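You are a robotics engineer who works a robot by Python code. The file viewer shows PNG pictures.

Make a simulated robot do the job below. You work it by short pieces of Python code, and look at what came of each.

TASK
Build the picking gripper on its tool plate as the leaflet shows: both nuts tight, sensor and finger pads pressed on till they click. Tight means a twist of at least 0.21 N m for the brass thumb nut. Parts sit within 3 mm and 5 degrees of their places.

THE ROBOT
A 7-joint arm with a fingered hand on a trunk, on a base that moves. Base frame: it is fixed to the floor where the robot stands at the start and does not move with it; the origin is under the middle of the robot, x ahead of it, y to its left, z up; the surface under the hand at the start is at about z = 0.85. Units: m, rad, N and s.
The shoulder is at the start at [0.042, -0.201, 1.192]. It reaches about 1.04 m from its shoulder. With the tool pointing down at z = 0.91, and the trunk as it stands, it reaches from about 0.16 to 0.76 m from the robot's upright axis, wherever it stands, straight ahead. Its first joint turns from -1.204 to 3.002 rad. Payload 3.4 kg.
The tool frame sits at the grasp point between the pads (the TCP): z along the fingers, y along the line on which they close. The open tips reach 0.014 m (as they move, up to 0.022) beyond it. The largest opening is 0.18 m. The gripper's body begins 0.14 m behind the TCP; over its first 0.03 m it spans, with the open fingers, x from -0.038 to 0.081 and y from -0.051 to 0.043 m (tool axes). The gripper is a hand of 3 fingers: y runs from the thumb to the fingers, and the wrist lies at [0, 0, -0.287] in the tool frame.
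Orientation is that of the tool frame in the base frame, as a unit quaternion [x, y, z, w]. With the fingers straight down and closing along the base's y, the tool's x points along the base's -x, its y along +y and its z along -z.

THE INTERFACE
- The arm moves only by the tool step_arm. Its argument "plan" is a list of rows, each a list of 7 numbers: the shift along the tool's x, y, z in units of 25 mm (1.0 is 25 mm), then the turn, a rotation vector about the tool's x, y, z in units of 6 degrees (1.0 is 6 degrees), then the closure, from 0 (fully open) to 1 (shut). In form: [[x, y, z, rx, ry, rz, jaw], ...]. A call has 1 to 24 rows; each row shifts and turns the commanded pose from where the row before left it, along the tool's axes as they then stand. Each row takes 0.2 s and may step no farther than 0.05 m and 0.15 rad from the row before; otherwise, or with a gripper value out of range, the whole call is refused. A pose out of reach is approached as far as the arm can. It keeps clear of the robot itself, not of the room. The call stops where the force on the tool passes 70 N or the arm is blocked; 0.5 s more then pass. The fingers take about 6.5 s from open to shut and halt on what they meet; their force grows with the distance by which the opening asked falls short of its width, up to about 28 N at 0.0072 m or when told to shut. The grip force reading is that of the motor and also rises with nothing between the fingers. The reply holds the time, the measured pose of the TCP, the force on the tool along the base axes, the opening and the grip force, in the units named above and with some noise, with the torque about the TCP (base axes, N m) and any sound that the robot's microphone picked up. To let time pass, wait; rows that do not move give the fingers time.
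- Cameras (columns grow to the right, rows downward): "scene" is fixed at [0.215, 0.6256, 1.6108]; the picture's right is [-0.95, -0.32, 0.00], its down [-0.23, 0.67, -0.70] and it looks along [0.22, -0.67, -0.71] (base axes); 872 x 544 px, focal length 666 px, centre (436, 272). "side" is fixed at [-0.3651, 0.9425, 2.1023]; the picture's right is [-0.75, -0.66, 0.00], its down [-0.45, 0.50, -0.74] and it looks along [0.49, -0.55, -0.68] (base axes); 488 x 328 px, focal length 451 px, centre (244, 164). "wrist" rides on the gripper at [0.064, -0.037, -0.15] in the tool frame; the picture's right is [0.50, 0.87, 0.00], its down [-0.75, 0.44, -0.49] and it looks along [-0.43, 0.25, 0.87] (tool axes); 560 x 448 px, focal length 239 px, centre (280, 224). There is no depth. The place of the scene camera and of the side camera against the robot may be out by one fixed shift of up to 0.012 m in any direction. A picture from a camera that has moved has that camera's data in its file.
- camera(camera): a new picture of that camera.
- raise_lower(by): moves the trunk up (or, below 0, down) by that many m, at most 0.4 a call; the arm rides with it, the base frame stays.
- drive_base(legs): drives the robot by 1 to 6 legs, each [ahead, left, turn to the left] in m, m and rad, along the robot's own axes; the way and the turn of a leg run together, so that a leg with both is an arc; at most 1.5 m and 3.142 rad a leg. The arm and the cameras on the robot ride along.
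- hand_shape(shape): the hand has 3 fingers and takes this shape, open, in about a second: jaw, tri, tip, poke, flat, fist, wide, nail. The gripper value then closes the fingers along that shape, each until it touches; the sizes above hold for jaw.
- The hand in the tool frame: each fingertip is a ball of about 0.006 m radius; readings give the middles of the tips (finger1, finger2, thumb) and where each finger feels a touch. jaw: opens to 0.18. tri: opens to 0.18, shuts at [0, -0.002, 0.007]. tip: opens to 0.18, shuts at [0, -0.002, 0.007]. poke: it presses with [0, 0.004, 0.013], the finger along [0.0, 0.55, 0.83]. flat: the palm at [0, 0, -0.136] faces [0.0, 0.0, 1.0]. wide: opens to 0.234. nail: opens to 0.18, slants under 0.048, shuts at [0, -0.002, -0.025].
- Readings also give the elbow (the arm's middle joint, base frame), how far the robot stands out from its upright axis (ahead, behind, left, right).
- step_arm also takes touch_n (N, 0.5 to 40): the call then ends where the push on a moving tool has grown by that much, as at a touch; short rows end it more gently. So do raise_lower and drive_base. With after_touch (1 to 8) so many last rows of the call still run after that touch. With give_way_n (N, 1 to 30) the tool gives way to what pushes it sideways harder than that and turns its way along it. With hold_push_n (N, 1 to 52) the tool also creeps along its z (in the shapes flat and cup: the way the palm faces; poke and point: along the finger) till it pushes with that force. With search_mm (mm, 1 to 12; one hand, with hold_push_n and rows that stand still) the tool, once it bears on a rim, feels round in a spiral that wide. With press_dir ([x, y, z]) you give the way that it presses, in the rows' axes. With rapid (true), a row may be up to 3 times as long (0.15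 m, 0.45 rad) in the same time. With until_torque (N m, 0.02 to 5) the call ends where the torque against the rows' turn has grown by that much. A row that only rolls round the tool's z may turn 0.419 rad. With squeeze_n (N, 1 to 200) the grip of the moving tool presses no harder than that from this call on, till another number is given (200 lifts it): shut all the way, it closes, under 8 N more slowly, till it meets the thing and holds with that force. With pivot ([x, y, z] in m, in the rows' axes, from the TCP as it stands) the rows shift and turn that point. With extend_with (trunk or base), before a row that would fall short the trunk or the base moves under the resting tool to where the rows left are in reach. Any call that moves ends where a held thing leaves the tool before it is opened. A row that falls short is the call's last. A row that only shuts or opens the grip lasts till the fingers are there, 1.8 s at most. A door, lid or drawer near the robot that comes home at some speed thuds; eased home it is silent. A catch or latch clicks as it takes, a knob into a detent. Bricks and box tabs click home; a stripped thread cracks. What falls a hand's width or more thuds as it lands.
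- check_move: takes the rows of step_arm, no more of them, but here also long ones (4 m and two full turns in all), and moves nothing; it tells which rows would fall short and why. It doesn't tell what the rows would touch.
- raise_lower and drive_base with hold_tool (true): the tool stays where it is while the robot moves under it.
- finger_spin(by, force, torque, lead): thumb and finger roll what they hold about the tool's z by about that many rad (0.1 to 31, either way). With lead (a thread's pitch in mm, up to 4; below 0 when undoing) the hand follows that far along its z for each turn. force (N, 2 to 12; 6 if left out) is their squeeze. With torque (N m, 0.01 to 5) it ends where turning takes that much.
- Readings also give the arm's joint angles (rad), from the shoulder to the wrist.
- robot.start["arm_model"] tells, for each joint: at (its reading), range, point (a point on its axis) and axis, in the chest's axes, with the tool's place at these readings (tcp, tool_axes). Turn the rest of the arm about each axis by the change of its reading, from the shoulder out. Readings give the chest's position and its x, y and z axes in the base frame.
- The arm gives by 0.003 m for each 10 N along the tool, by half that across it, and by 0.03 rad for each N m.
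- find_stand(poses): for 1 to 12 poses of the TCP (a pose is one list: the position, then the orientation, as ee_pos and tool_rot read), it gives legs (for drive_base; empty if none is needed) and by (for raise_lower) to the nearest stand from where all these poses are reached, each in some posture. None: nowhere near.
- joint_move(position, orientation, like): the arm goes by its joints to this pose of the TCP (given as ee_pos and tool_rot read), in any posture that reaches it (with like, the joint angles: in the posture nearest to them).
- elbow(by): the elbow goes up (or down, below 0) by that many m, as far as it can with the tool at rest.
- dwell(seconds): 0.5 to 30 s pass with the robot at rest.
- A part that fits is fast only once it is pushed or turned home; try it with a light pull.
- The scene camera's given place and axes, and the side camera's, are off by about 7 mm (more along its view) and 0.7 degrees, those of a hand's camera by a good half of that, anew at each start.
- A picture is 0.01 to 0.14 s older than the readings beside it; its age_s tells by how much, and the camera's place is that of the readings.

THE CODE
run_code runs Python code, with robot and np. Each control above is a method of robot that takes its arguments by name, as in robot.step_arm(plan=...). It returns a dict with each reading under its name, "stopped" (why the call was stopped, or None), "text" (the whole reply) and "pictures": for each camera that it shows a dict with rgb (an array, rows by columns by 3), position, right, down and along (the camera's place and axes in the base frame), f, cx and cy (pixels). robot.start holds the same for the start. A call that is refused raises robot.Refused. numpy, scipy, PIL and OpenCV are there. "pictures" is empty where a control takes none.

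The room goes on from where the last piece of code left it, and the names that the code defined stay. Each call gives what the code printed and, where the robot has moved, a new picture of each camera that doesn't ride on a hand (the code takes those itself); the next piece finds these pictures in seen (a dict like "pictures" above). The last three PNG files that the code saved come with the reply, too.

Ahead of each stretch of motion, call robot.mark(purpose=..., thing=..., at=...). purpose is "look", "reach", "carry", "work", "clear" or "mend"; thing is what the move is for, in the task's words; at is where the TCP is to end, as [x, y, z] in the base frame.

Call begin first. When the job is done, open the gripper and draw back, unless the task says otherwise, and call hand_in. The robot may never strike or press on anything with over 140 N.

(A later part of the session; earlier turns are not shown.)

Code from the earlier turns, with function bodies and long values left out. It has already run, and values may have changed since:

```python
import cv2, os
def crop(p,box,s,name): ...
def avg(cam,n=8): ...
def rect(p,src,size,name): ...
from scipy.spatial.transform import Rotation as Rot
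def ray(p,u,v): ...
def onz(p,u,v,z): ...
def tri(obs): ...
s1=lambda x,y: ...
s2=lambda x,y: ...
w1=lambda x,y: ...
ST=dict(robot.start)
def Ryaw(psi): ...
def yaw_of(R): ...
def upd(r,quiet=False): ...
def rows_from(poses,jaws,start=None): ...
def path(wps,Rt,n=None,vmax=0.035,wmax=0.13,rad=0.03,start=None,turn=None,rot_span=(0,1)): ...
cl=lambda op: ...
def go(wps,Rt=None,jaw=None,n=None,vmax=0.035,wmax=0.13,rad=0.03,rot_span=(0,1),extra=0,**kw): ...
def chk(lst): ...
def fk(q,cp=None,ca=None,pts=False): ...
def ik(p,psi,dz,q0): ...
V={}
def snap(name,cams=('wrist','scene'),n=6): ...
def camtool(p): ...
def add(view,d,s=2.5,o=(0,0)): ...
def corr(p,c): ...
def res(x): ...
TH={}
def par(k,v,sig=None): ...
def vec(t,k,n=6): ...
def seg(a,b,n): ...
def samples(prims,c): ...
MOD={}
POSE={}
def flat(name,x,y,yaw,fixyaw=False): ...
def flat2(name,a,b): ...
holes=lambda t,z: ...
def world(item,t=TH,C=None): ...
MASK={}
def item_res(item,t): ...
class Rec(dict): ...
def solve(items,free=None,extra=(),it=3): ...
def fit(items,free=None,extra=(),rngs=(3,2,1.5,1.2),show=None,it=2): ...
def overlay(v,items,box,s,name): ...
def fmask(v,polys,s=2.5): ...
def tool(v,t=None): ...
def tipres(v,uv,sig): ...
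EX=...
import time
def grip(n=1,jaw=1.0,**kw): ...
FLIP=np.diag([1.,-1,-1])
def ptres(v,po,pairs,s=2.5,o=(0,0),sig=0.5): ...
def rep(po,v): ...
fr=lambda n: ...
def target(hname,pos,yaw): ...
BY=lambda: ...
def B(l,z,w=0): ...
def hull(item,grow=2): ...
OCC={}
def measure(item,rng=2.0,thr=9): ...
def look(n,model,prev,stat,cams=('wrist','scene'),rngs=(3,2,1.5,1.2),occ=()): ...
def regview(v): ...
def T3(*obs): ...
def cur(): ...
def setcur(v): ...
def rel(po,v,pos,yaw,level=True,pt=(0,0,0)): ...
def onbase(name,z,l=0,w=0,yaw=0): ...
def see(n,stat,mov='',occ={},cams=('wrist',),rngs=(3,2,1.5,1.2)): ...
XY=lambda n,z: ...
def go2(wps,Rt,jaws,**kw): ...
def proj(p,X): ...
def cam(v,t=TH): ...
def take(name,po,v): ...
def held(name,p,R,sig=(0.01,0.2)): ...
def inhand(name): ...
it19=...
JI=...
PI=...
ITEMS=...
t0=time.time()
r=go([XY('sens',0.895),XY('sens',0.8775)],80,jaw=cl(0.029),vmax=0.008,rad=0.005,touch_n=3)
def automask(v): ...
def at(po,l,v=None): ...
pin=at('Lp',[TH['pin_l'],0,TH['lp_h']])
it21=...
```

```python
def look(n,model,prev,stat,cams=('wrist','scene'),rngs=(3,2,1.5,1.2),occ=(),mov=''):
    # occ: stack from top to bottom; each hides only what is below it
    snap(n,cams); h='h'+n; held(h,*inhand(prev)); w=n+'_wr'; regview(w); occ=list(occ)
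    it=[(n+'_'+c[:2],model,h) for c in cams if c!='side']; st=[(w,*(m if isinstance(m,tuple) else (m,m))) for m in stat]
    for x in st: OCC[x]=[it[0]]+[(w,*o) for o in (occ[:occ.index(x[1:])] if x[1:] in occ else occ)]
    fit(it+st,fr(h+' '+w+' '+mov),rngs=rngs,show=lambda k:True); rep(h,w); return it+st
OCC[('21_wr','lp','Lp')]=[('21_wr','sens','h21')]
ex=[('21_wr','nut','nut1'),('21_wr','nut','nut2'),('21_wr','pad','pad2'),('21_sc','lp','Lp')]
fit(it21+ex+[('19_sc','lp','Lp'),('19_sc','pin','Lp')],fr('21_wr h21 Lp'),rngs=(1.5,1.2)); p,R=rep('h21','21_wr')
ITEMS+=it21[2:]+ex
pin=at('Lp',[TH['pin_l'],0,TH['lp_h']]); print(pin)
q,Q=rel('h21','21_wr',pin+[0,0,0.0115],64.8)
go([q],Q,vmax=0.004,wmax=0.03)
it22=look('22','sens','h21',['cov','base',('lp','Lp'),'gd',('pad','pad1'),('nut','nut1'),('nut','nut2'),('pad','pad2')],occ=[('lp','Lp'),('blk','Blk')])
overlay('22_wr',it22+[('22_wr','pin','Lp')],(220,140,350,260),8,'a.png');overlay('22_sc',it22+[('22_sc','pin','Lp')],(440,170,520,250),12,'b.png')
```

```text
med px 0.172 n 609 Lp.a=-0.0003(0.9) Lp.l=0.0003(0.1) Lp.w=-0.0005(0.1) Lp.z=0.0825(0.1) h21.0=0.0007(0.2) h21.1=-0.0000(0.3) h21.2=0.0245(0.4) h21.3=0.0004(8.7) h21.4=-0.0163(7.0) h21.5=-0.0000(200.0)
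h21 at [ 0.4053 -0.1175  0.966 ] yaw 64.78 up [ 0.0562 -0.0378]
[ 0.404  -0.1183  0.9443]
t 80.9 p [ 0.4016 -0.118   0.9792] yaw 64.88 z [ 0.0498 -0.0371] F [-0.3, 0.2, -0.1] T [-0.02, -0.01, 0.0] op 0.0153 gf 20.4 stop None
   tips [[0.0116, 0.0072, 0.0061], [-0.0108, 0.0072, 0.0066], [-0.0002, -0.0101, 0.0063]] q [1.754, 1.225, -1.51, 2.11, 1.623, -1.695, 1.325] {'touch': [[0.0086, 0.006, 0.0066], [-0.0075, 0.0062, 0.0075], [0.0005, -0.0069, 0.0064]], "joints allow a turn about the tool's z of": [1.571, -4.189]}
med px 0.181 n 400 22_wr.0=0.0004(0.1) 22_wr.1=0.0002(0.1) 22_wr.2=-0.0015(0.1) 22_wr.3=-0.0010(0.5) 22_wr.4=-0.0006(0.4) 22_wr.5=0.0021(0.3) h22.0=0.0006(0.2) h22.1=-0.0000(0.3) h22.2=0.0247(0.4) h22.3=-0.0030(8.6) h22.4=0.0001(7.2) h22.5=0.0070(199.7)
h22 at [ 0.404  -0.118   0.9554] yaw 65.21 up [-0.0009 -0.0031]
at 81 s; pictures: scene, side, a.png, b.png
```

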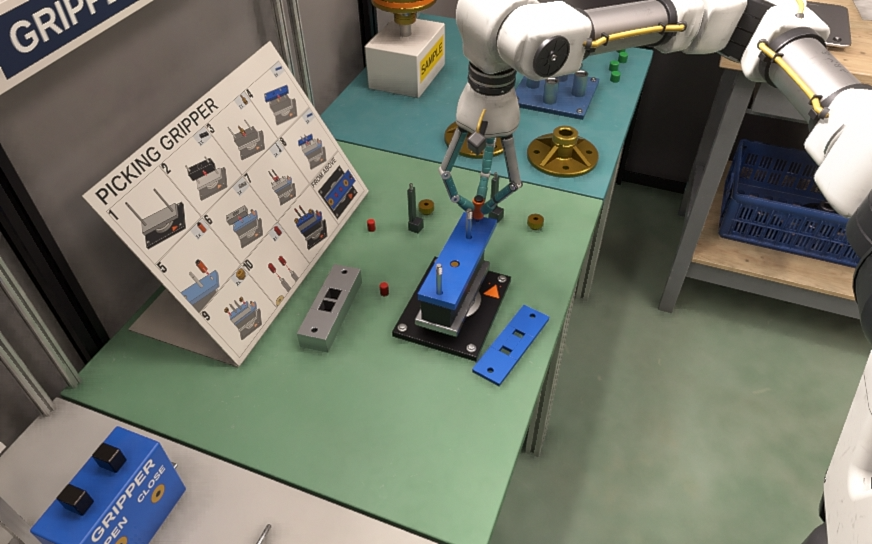

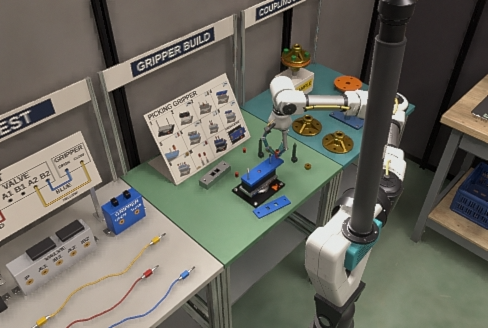

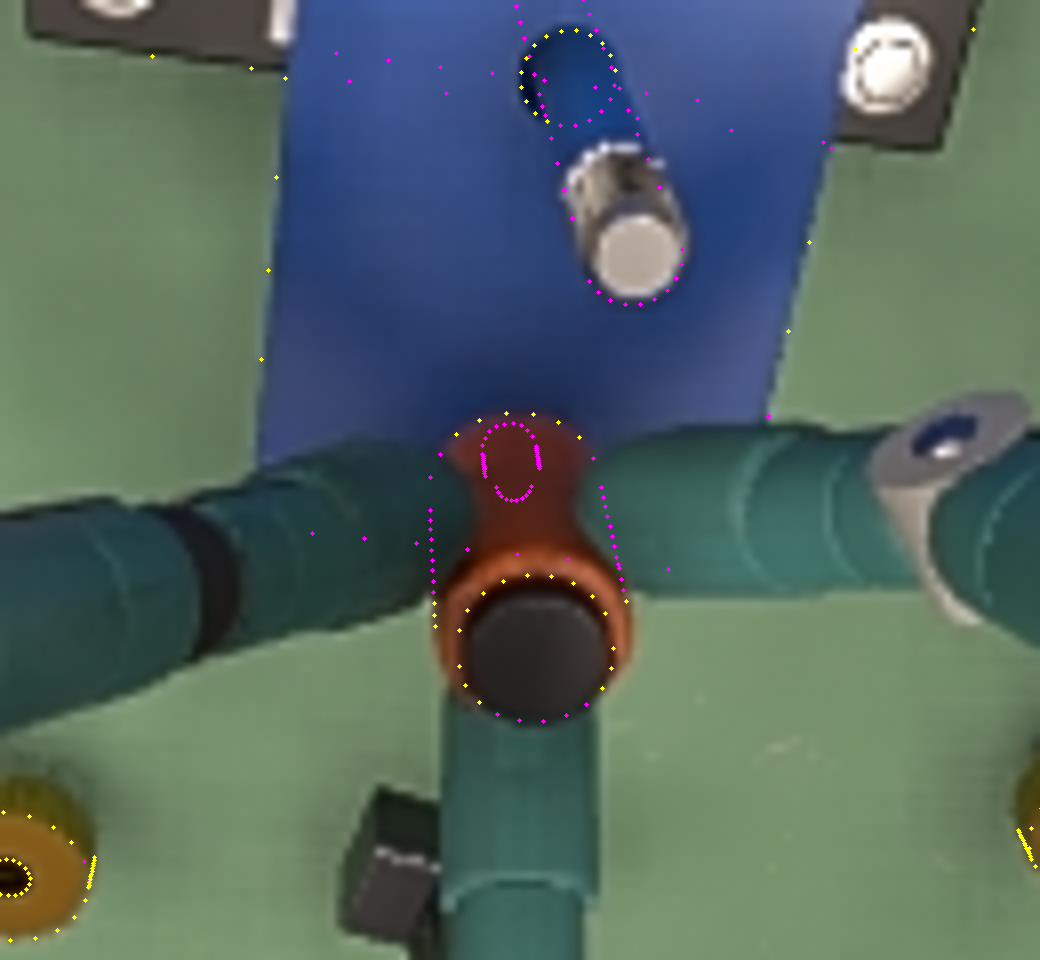

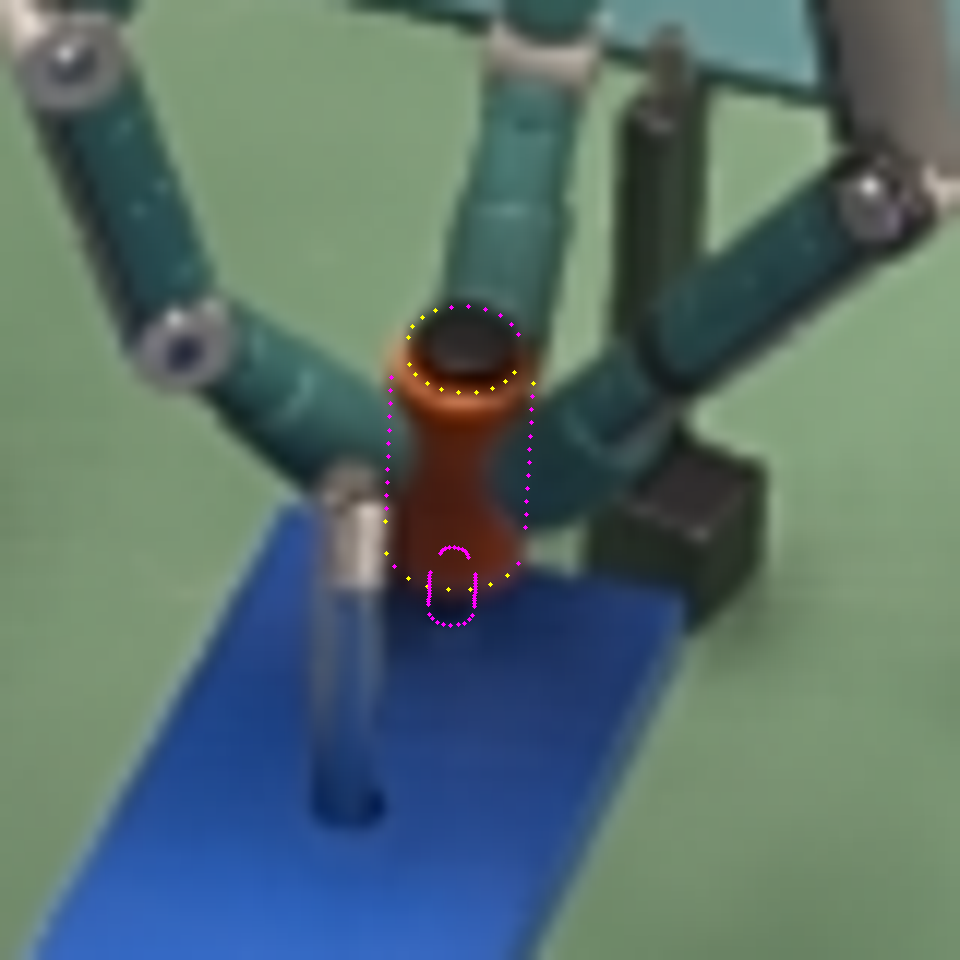

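```python
setcur('22_wr'); p0,R0=cur(); print(p0)
robot.mark(purpose='work',thing='sensor',at=(p0+[0,-0.0003,-0.012]).tolist())
r=go([p0+[0,-0.0003,-0.002],p0+[0,-0.0003,-0.013]],None,vmax=0.0015,rad=0.0005,touch_n=4.5)
STAT=['cov','base',('lp','Lp'),'gd',('pad','pad1'),('nut','nut1'),('nut','nut2'),('pad','pad2')]
it23=look('23','sens','h22',STAT,occ=[('lp','Lp'),('blk','Blk')])
overlay('23_wr',it23,(220,140,350,260),8,'a.png');overlay('23_sc',it23+[('23_sc','lp','Lp')],(400,170,530,340),7,'b.png')
```

```text
[ 0.4025 -0.1176  0.9801]
t 83.8 p [ 0.4019 -0.1174  0.9701] yaw 64.90 z [ 0.0493 -0.0364] F [0.0, 2.0, -0.5] T [0.02, 0.03, 0.01] op 0.0152 gf 19.9 stop stopped in row 12: the force on the tool changed by as much as was asked; the commanded pose now lies on the row's line, as far along as the tool got
   tips [[0.0116, 0.0072, 0.0061], [-0.0108, 0.0072, 0.0066], [-0.0004, -0.0107, 0.0055]] q [1.735, 1.229, -1.515, 2.115, 1.607, -1.677, 1.323] {'touch': [[0.0081, 0.0054, 0.0058], [-0.0083, 0.0059, 0.0054], [-0.0001, -0.0073, 0.0058]], "joints allow a turn about the tool's z of": [1.571, -4.189], 'heard': 'snap', 'stopped in row 12': "the force on the tool changed by as much as was asked; the commanded pose now lies on the row's line, as far along as the tool got"}
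med px 0.175 n 394 23_wr.0=0.0001(0.1) 23_wr.1=-0.0012(0.1) 23_wr.2=-0.0003(0.1) 23_wr.3=-0.0010(0.5) 23_wr.4=0.0010(0.4) 23_wr.5=-0.0001(0.3) h23.0=0.0009(0.2) h23.1=-0.0003(0.2) h23.2=0.0242(0.5) h23.3=0.0007(7.7) h23.4=0.0005(6.9) h23.5=0.0136(199.4)
h23 at [ 0.4038 -0.117   0.9462] yaw 66.04 up [ 0.0007 -0.0042]
at 84 s; pictures: scene, side, a.png, b.png
```

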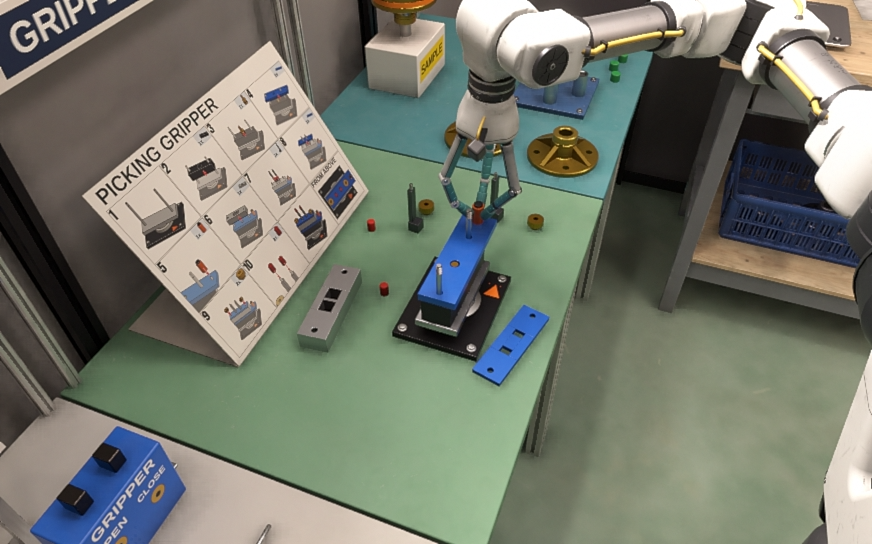

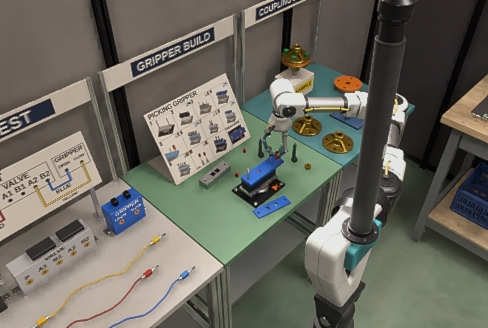

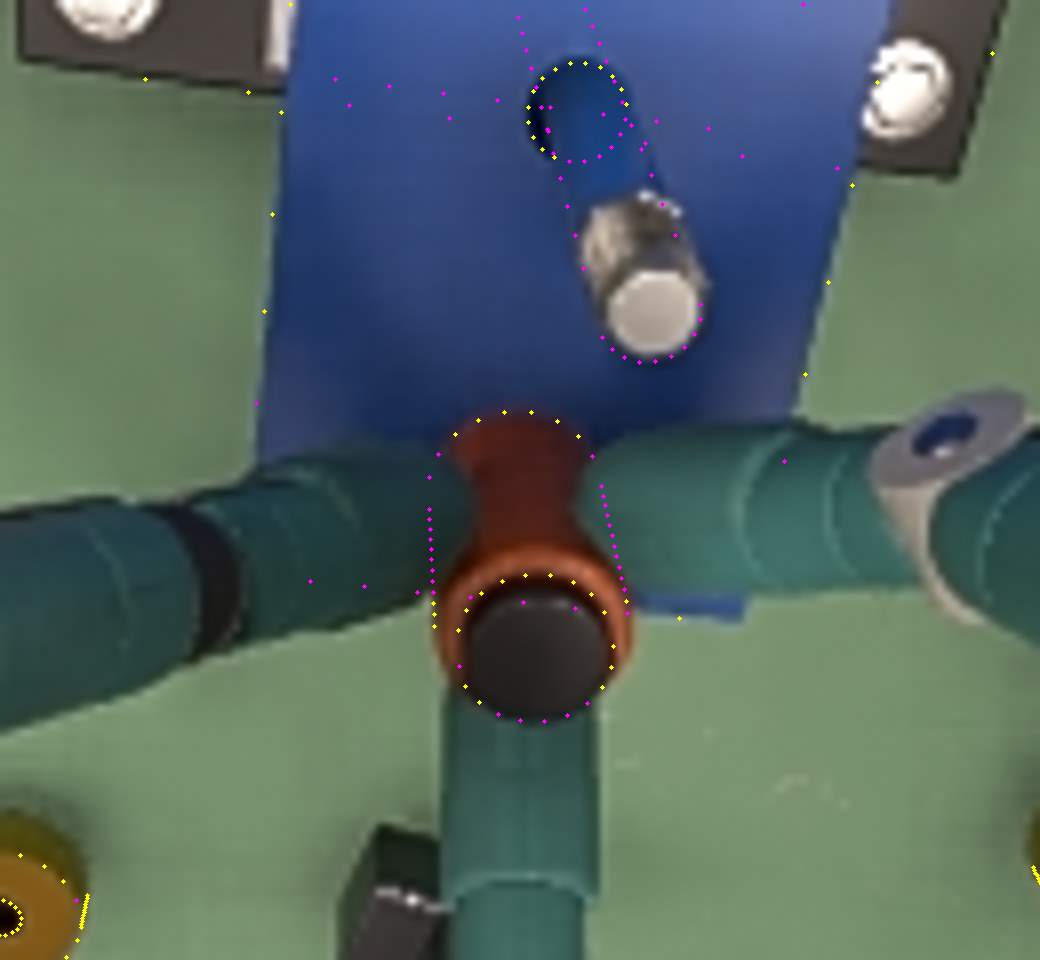

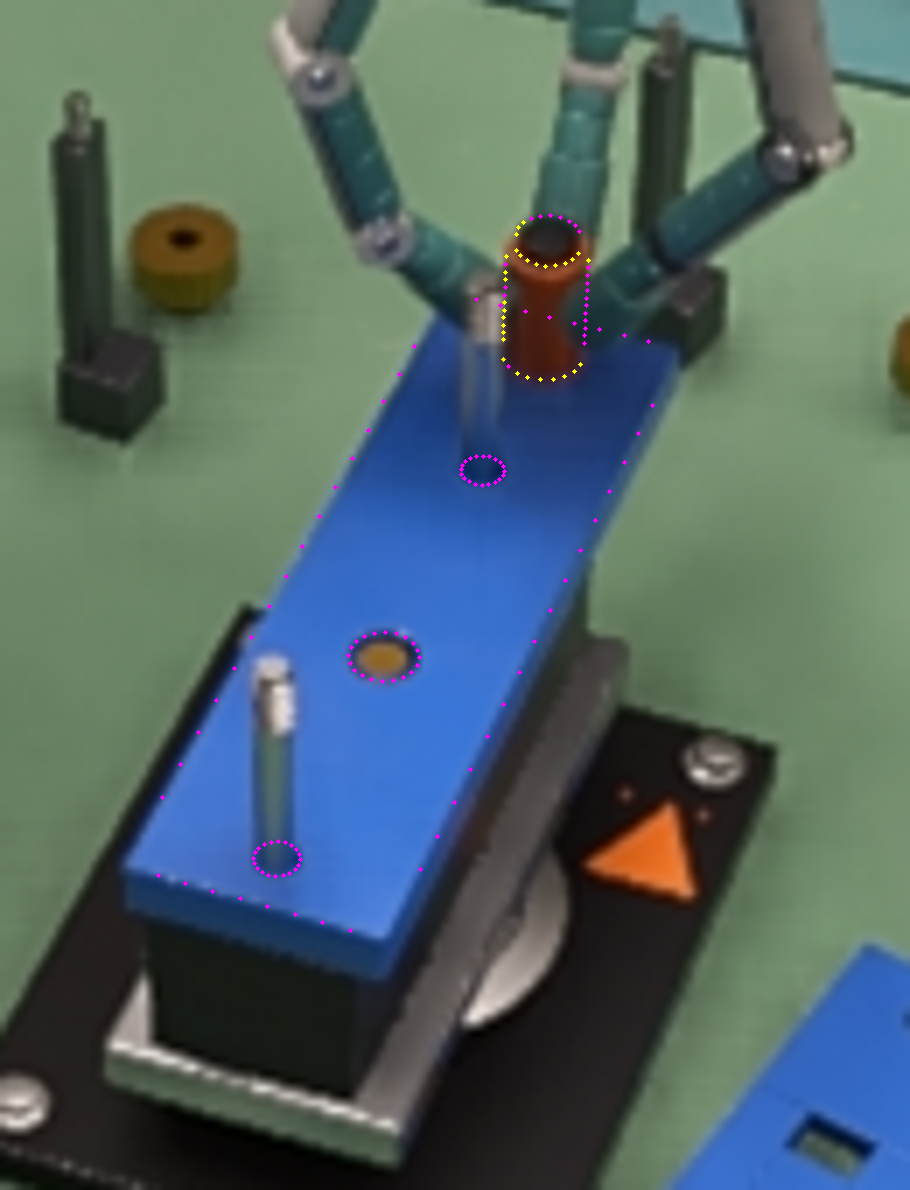

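```python
p0,R0=cur()
r=go([p0+[0,0,0.002]],None,vmax=0.001,extra=4,touch_n=3)
it24=look('24','sens','h23',['cov','base','gd',('pad','pad1'),('nut','nut1'),('nut','nut2'),('pad','pad2')],occ=[('lp','Lp'),('blk','Blk')])
for n in('23','24'):
    take('t'+n,'Lp',n+'_wr'); x=[(n+'_wr','lp','t'+n),(n+'_sc','lp','t'+n)]
    for i in x: OCC[i]=[(i[0],'sens','h'+n)]
    fit(x,fr('t'+n)); print(at('t'+n,[TH['pin_l'],0,TH['lp_h']],n+'_wr'))
overlay('24_wr',it24,(220,140,350,260),8,'a.png')
```

```text
t 85.6 p [ 0.402  -0.1177  0.9716] yaw 64.93 z [ 0.0491 -0.0343] F [0.5, 3.0, -3.4] T [0.02, 0.04, 0.02] op 0.0148 gf 20.0 stop None
   tips [[0.0116, 0.0072, 0.0061], [-0.0108, 0.0072, 0.0066], [-0.0004, -0.0107, 0.0055]] q [1.737, 1.229, -1.513, 2.115, 1.611, -1.681, 1.323] {'mean force': [0.75, 2.46, -2.55], 'touch': [[0.0083, 0.0055, 0.0067], [-0.0081, 0.0048, 0.0067], [0.0, -0.0085, 0.0063]], "joints allow a turn about the tool's z of": [1.571, -4.189]}
med px 0.169 n 338 24_wr.0=-0.0005(0.2) 24_wr.1=-0.0008(0.2) 24_wr.2=0.0000(0.1) 24_wr.3=-0.0020(0.6) 24_wr.4=0.0011(0.6) 24_wr.5=0.0007(0.3) h24.0=0.0009(0.2) h24.1=-0.0003(0.2) h24.2=0.0249(0.5) h24.3=-0.0153(7.7) h24.4=-0.0020(6.9) h24.5=-0.0212(197.9)
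h24 at [ 0.4038 -0.1171  0.9468] yaw 64.82 up [-0.0136 -0.0001]
med px 0.181 n 136 t23.0=0.0918(0.1) t23.1=-0.0377(0.1) t23.2=0.0340(0.1) t23.3=-0.0169(8.7) t23.4=-0.0004(2.4) t23.5=-0.0009(1.2)
[ 0.404  -0.1184  0.9441]
med px 0.183 n 137 t24.0=0.0919(0.1) t24.1=-0.0377(0.1) t24.2=0.0348(0.1) t24.3=-0.0034(8.8) t24.4=-0.0042(2.3) t24.5=-0.0024(1.2)
[ 0.4038 -0.1184  0.945 ]
at 86 s; pictures: scene, side, a.png
```

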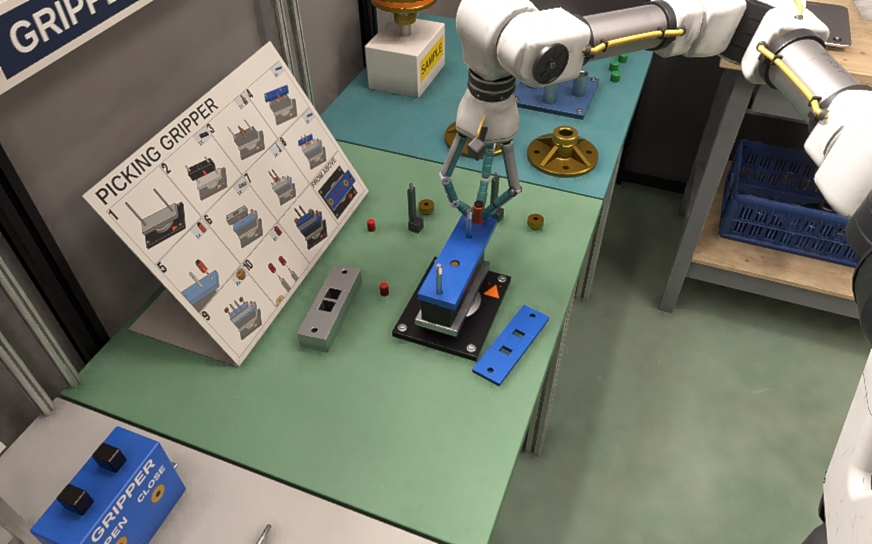

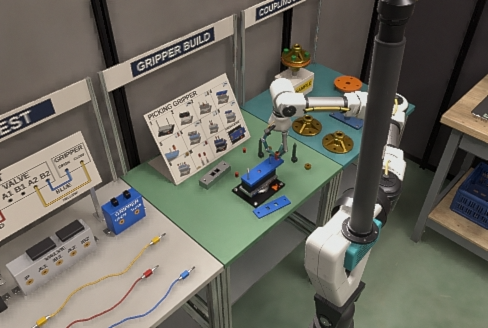

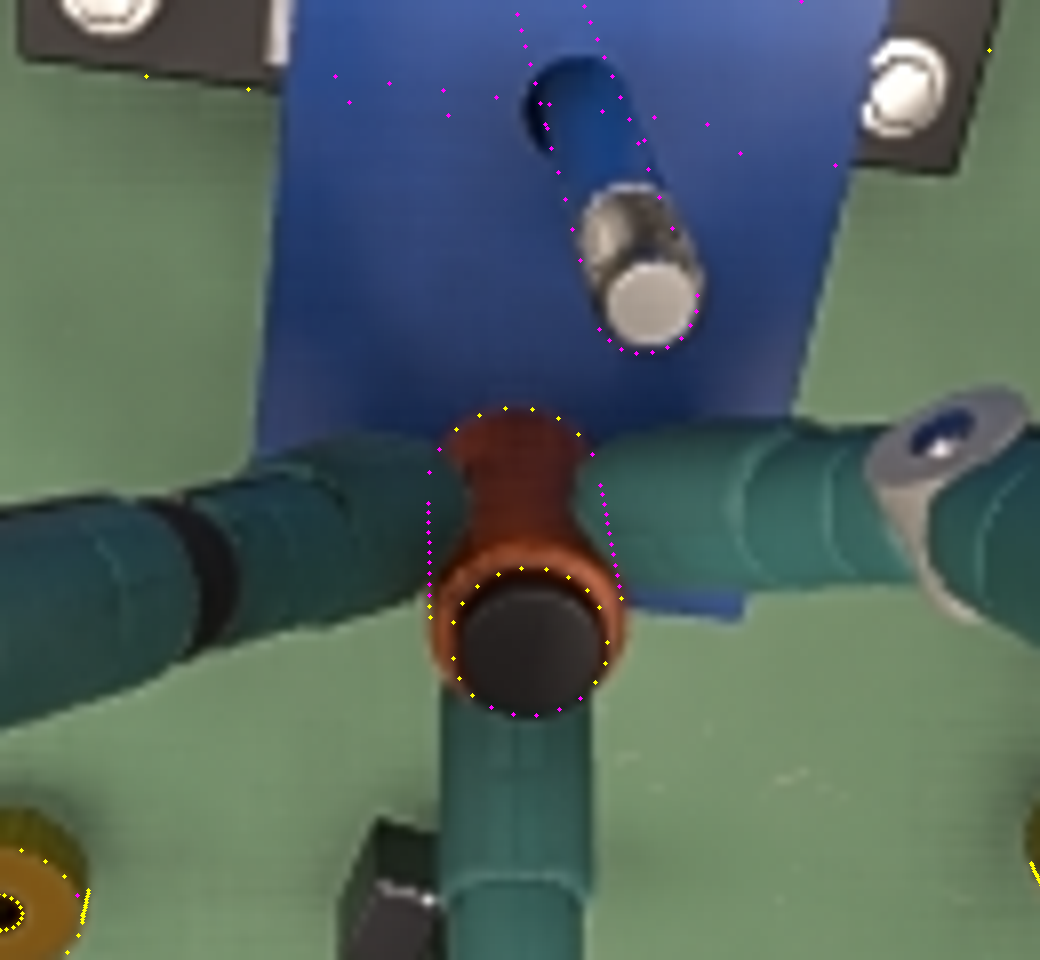

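```python
setcur('24_wr'); p0,R0=cur()
robot.mark(purpose='clear',thing='sensor',at=[float(p0[0]),float(p0[1]),1.035])
grip(1,cl(0.03))
psi=np.degrees(TH['gd.a'])
g=XY('gd',0.876)+Ryaw(psi).apply([0,0.0105,0]); print(g,psi)
robot.mark(purpose='reach',thing='grey guide block',at=g.tolist())
for k,v in dict(pk0=0.002,pk1=0.023,pkw=0.0105,wn0=0.013,wn1=0.025,wnw=0.008).items(): par(k,v,0.002)
MOD['gd']=lambda t:[('box',-t['L'],t['L'],-t['gd_W'],t['gd_W'],0,t['gd_h'],'t')]+holes(t,t['gd_h'])+[('rect',t['pk0'],t['pk1'],-t['pkw'],t['pkw'],t['gd_h']),('rect',-t['pk1'],-t['pk0'],-t['pkw'],t['pkw'],t['gd_h'])]
MOD['cov']=lambda t:[('box',-t['L'],t['L'],-t['W'],t['W'],0,t['cov_h'],'t')]+holes(t,t['cov_h'])+[('rect',t['wn0'],t['wn1'],-t['wnw'],t['wnw'],t['cov_h']),('rect',-t['wn1'],-t['wn0'],-t['wnw'],t['wnw'],t['cov_h'])]
if ST['opening']>0.026:
    go2([(p0[0]+0.001,p0[1],1.04),(g[0]-0.02,g[1]-0.03,1.04),(g[0],g[1],0.96),(g[0],g[1],0.912)],psi,lambda i,p:cl(0.03) if i<2 else cl(0.082),rad=0.04,rot_span=(0.2,0.85),vmax=0.03)
    it25=see('25',['gd',('pad','pad1'),'base'],'',{'base':[('lp','Lp'),('blk','Blk')]},cams=('wrist','scene'))
    ITEMS+=it25
    fit([x for x in ITEMS if x[1] in('gd','cov')],lambda k:k[:2] in('pk','wn'),rngs=(2.5,2,1.5,1.2))
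    overlay('25_wr',it25,(0,0,560,448),2.5,'a.png');overlay('18_wr',ITEMS,(110,0,280,150),6,'b.png')
```

```text
t 86.9 p [ 0.4018 -0.1178  0.9723] yaw 64.78 z [ 0.0505 -0.0372] F [-0.1, 0.7, 0.7] T [0.04, -0.02, 0.0] op 0.0298 gf 0.0 stop None
   tips [[0.0185, 0.0104, 0.0073], [-0.018, 0.0105, 0.0068], [0.0001, -0.0206, 0.007]] q [1.738, 1.229, -1.513, 2.115, 1.611, -1.682, 1.323] {'mean force': [0.1, 1.0, -0.88], "joints allow a turn about the tool's z of": [1.571, -4.189]}
[0.5914 0.0479 0.876 ] 93.28522102167645
t 90.7 p [0.5937 0.0457 0.9108] yaw 93.15 z [-0.0001 -0.0052] F [-0.3, 0.4, 0.0] T [-0.02, 0.0, -0.01] op 0.0815 gf 0.0 stop None
   tips [[0.0409, 0.0227, 0.0066], [-0.0404, 0.0232, 0.0072], [0.0, -0.0474, 0.0068]] q [1.618, 0.555, -1.524, 1.368, 1.538, -1.606, 0.754] {"joints allow a turn about the tool's z of": [2.269, -3.665]}
med px 0.203 n 171 25_wr.0=-0.0003(0.2) 25_wr.1=-0.0006(0.2) 25_wr.2=-0.0004(0.1) 25_wr.3=-0.0003(1.1) 25_wr.4=0.0010(0.9) 25_wr.5=0.0001(0.6)
tool [0.5938 0.0459 0.911 ] 93.1579446711032
med px 0.175 n 2730 pk0=0.0023(0.0) pk1=0.0230(0.0) pkw=0.0101(0.0) wn0=0.0124(0.0) wn1=0.0247(0.0) wnw=0.0082(0.0)
at 91 s; pictures: scene, side, a.png, b.png
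```

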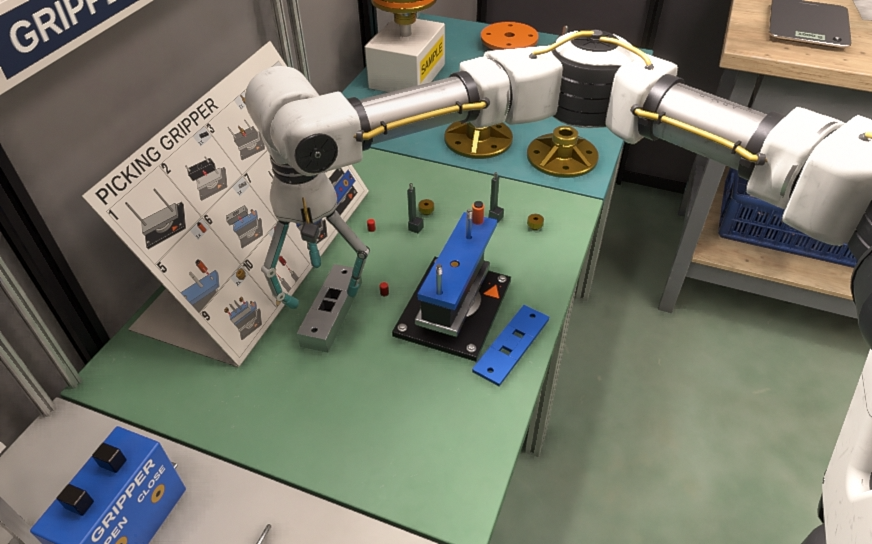

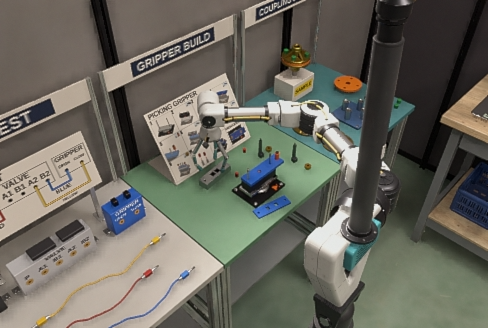

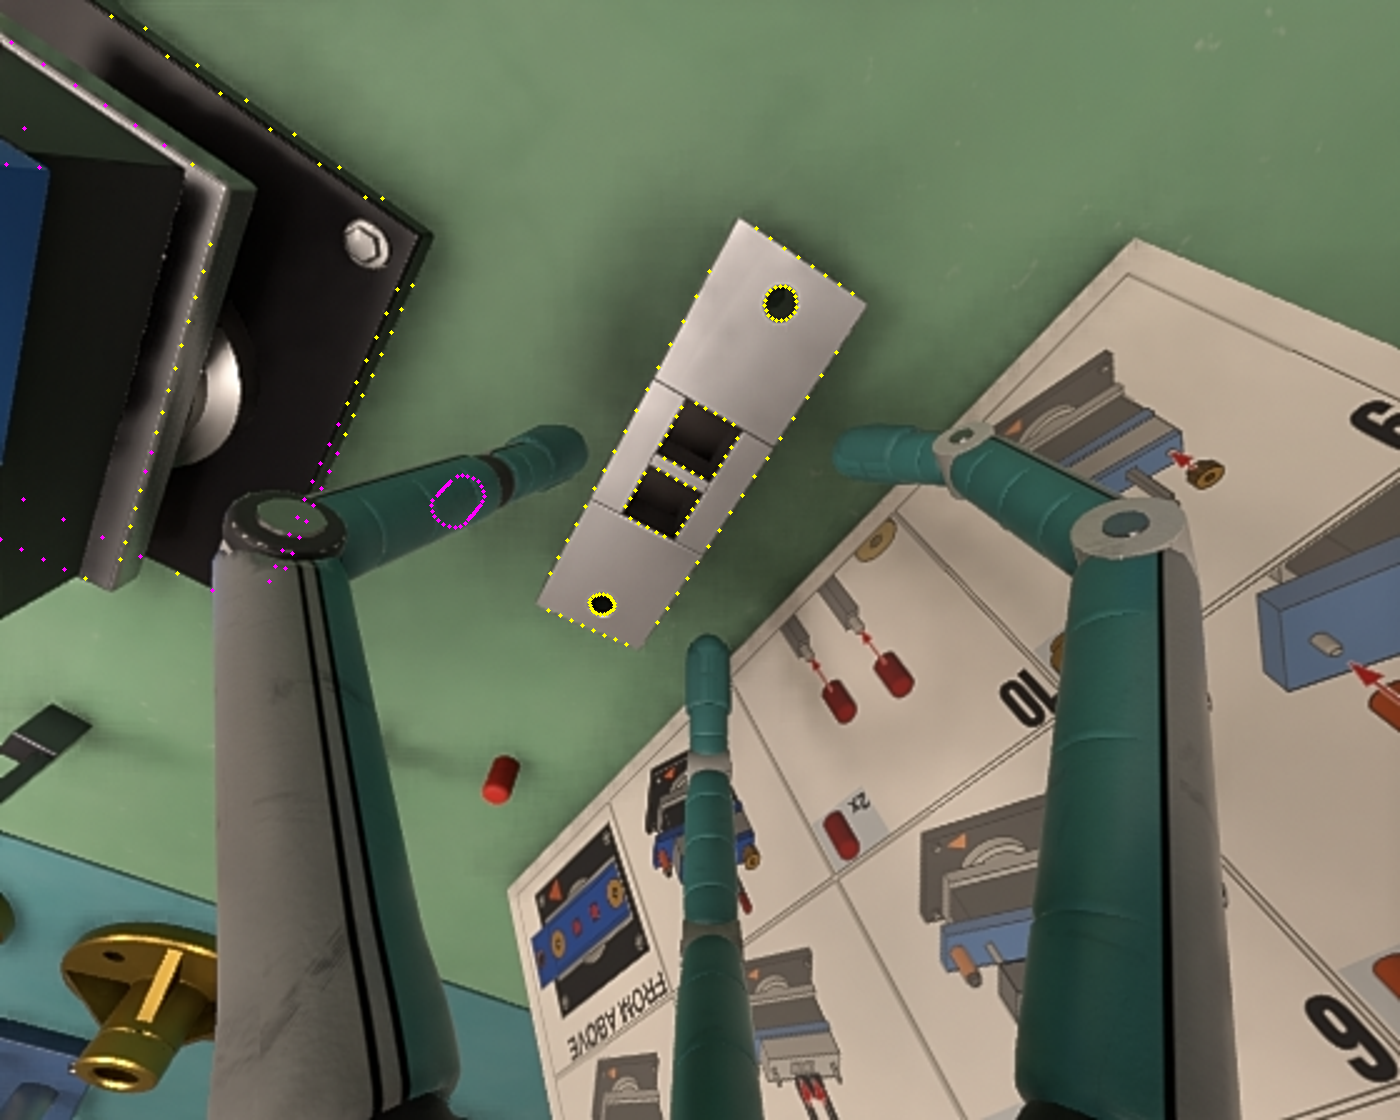

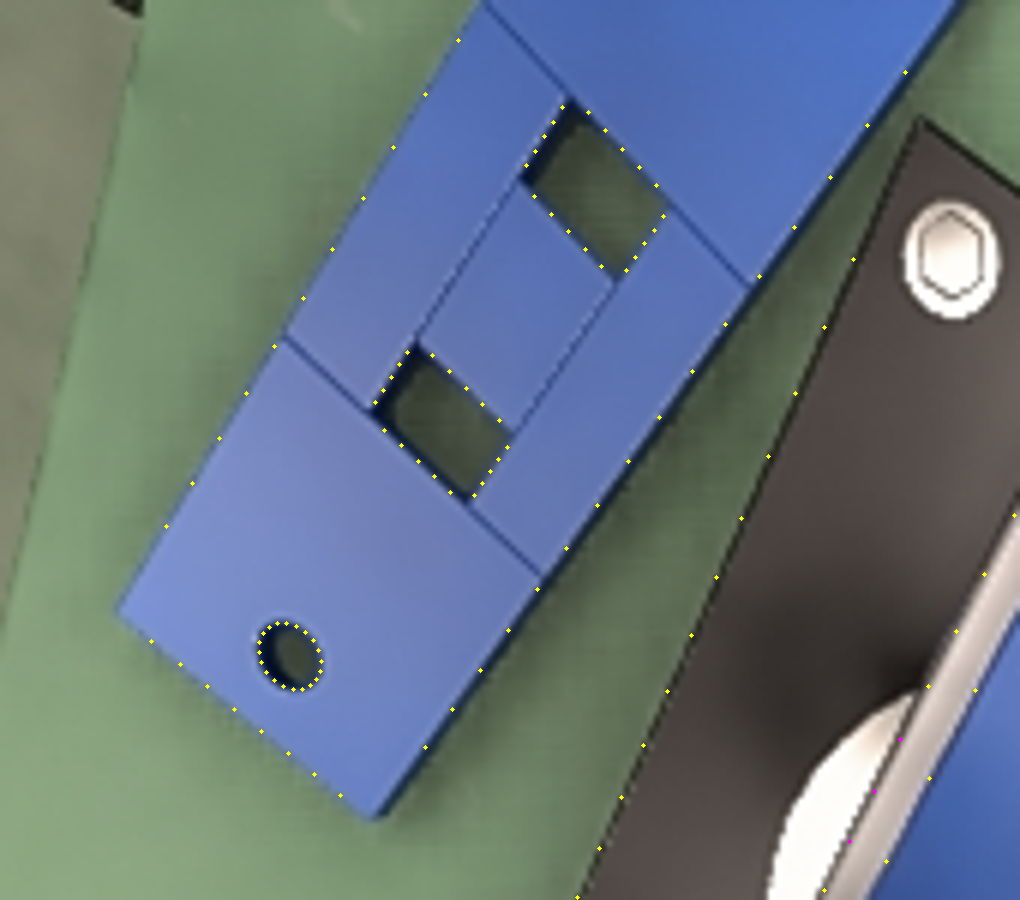

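```python
r=go([g+[0,0,0.022],g],psi,jaw=cl(0.074),vmax=0.008,rad=0.006,touch_n=4)
if not r['stopped']: grip(2,cl(0.050),squeeze_n=18)
snap('26',('wrist',)); take('h26','gd','26_wr'); fit([('26_wr','gd','h26')],fr('h26')); rep('h26','26_wr')
overlay('26_wr',[('26_wr','gd','h26')],(140,20,420,320),4,'a.png')
```

```text
t 92.9 p [0.5893 0.0489 0.8771] yaw 93.17 z [ 0.0009 -0.0038] F [-0.7, -0.7, 0.2] T [0.01, 0.01, 0.0] op 0.0731 gf 0.2 stop None
   tips [[0.037, 0.0224, 0.0078], [-0.0368, 0.0216, 0.0072], [0.0003, -0.0432, 0.0068]] q [1.578, 0.56, -1.552, 1.386, 1.513, -1.55, 0.77] {"joints allow a turn about the tool's z of": [2.269, -3.665]}
t 94.5 p [0.589  0.05   0.8774] yaw 93.60 z [-0.0004  0.0041] F [-0.3, 0.0, 0.7] T [0.0, -0.01, -0.02] op 0.053 gf 9.4 stop None
   tips [[0.0221, 0.0163, 0.0064], [-0.0232, 0.0166, 0.0066], [-0.0002, -0.0353, 0.0067]] q [1.576, 0.56, -1.548, 1.382, 1.518, -1.548, 0.757] {'mean force': [0.44, -0.05, 0.28], 'touch': [[0.0223, 0.0107, 0.0072], [-0.0227, 0.0112, 0.0067], [0.0001, -0.0328, 0.0075]], "joints allow a turn about the tool's z of": [2.269, -3.665]}
med px 0.194 n 118 h26.0=-0.0016(0.1) h26.1=-0.0107(0.3) h26.2=0.0265(0.2) h26.3=0.0039(10.8) h26.4=-0.0013(3.2) h26.5=0.0026(1.1)
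h26 at [0.5791 0.0477 0.8505] yaw 93.44 up [ 0.004 -0.001]
at 95 s; pictures: scene, side, a.png
```

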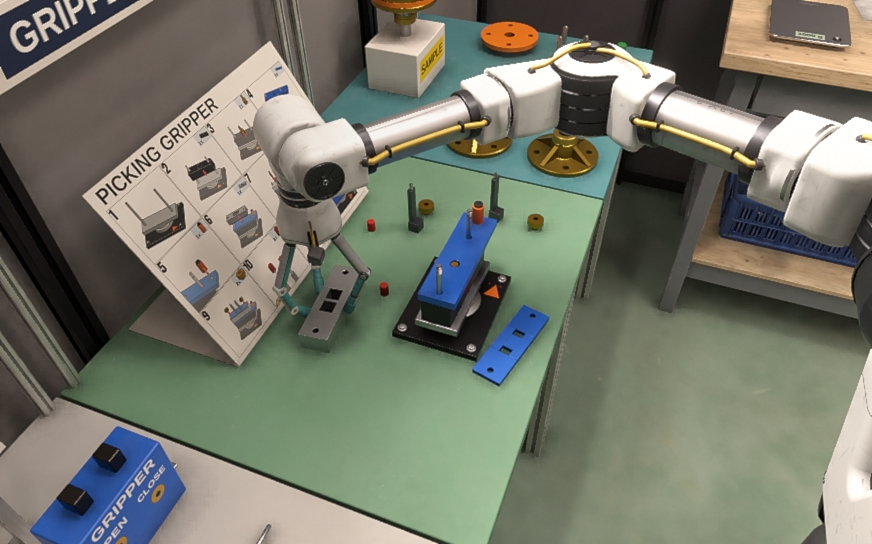

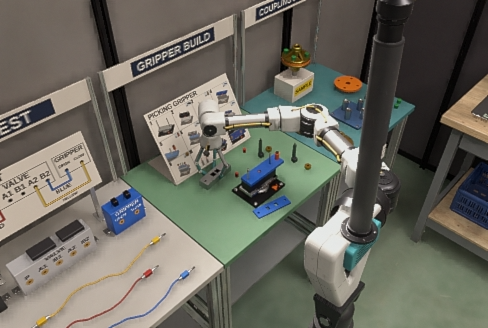

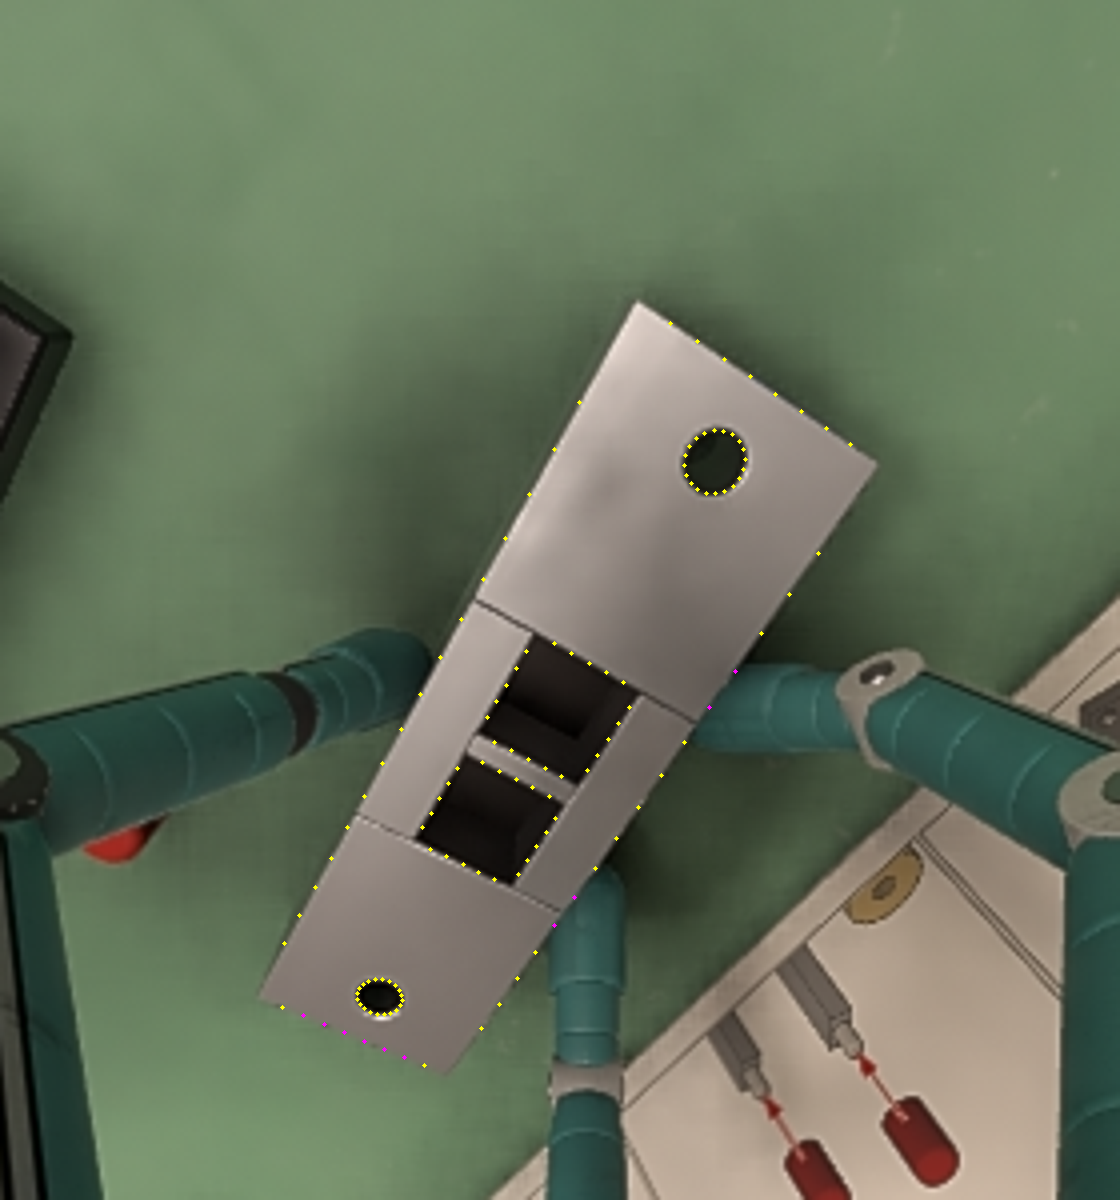

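```python
grip(1,cl(0.044))
p0,_=cur(); q,Q=target('h26',B(0,1.008),BY()-180); print(q,yaw_of(Q))
robot.mark(purpose='carry',thing='grey guide block',at=[float(q[0]),float(q[1]),0.971])
if ST['grasp_force']>11:
    go([(p0[0]-0.005,p0[1],1.052),(q[0],q[1],1.052),q],yaw_of(Q),rad=0.07,vmax=0.026,rot_span=(0.25,0.93))
    MOD['gdH']=lambda t:[('box',-t['L'],t['L'],-t['gd_W'],t['gd_W'],0,t['gd_h'],'tbv')]+MOD['gd'](t)[1:]
    STAT=['cov','base',('lp','Lp'),('pad','pad1'),('nut','nut2'),('pad','pad2'),('jaw','jaw1')]
    it27=look('27','gdH','h26',STAT,occ=[('lp','Lp'),('blk','Blk')],rngs=(4,3,2,1.5,1.2))
    overlay('27_wr',it27,(0,0,560,448),2.5,'a.png');overlay('27_sc',it27,(390,150,520,300),7,'b.png')
```

```text
t 95.4 p [0.5895 0.05   0.8769] yaw 93.66 z [-0.0015  0.0054] F [0.5, 0.6, -0.1] T [-0.02, 0.03, -0.01] op 0.0521 gf 18.3 stop None
   tips [[0.0195, 0.0151, 0.006], [-0.0209, 0.014, 0.0061], [-0.0002, -0.0353, 0.0067]] q [1.574, 0.56, -1.546, 1.381, 1.518, -1.548, 0.754] {'mean force': [0.35, 0.3, 0.03], 'touch': [[0.0198, 0.0112, 0.006], [-0.0206, 0.0107, 0.0056], [0.0003, -0.0328, 0.007]], "joints allow a turn about the tool's z of": [2.269, -3.665]}
[ 0.4203 -0.018   1.0345] 87.17506531664152
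t 99.5 p [ 0.4187 -0.0162  1.034 ] yaw 87.19 z [ 0.0006 -0.0052] F [-0.5, 0.0, -3.6] T [-0.01, -0.05, -0.02] op 0.0526 gf 17.9 stop None
   tips [[0.022, 0.0124, 0.0059], [-0.0214, 0.0134, 0.0057], [-0.0003, -0.0369, 0.007]] q [1.798, 0.986, -1.412, 2.032, 1.775, -1.798, 1.122] {'touch': [[0.0214, 0.0093, 0.0056], [-0.0214, 0.0102, 0.0069], [0.0002, -0.0336, 0.0071]], "joints allow a turn about the tool's z of": [1.92, -4.014]}
med px 0.177 n 589 27_wr.0=-0.0004(0.1) 27_wr.1=0.0007(0.2) 27_wr.2=-0.0005(0.1) 27_wr.3=-0.0007(0.6) 27_wr.4=0.0018(0.4) 27_wr.5=0.0013(0.3) h27.0=-0.0016(0.1) h27.1=-0.0125(0.1) h27.2=0.0265(0.1) h27.3=0.0022(3.8) h27.4=0.0076(1.7) h27.5=0.0071(0.9)
h27 at [ 0.4058 -0.0173  1.0079] yaw 87.50 up [0.0041 0.0144]
at 99 s; pictures: scene, side, a.png, b.png
```

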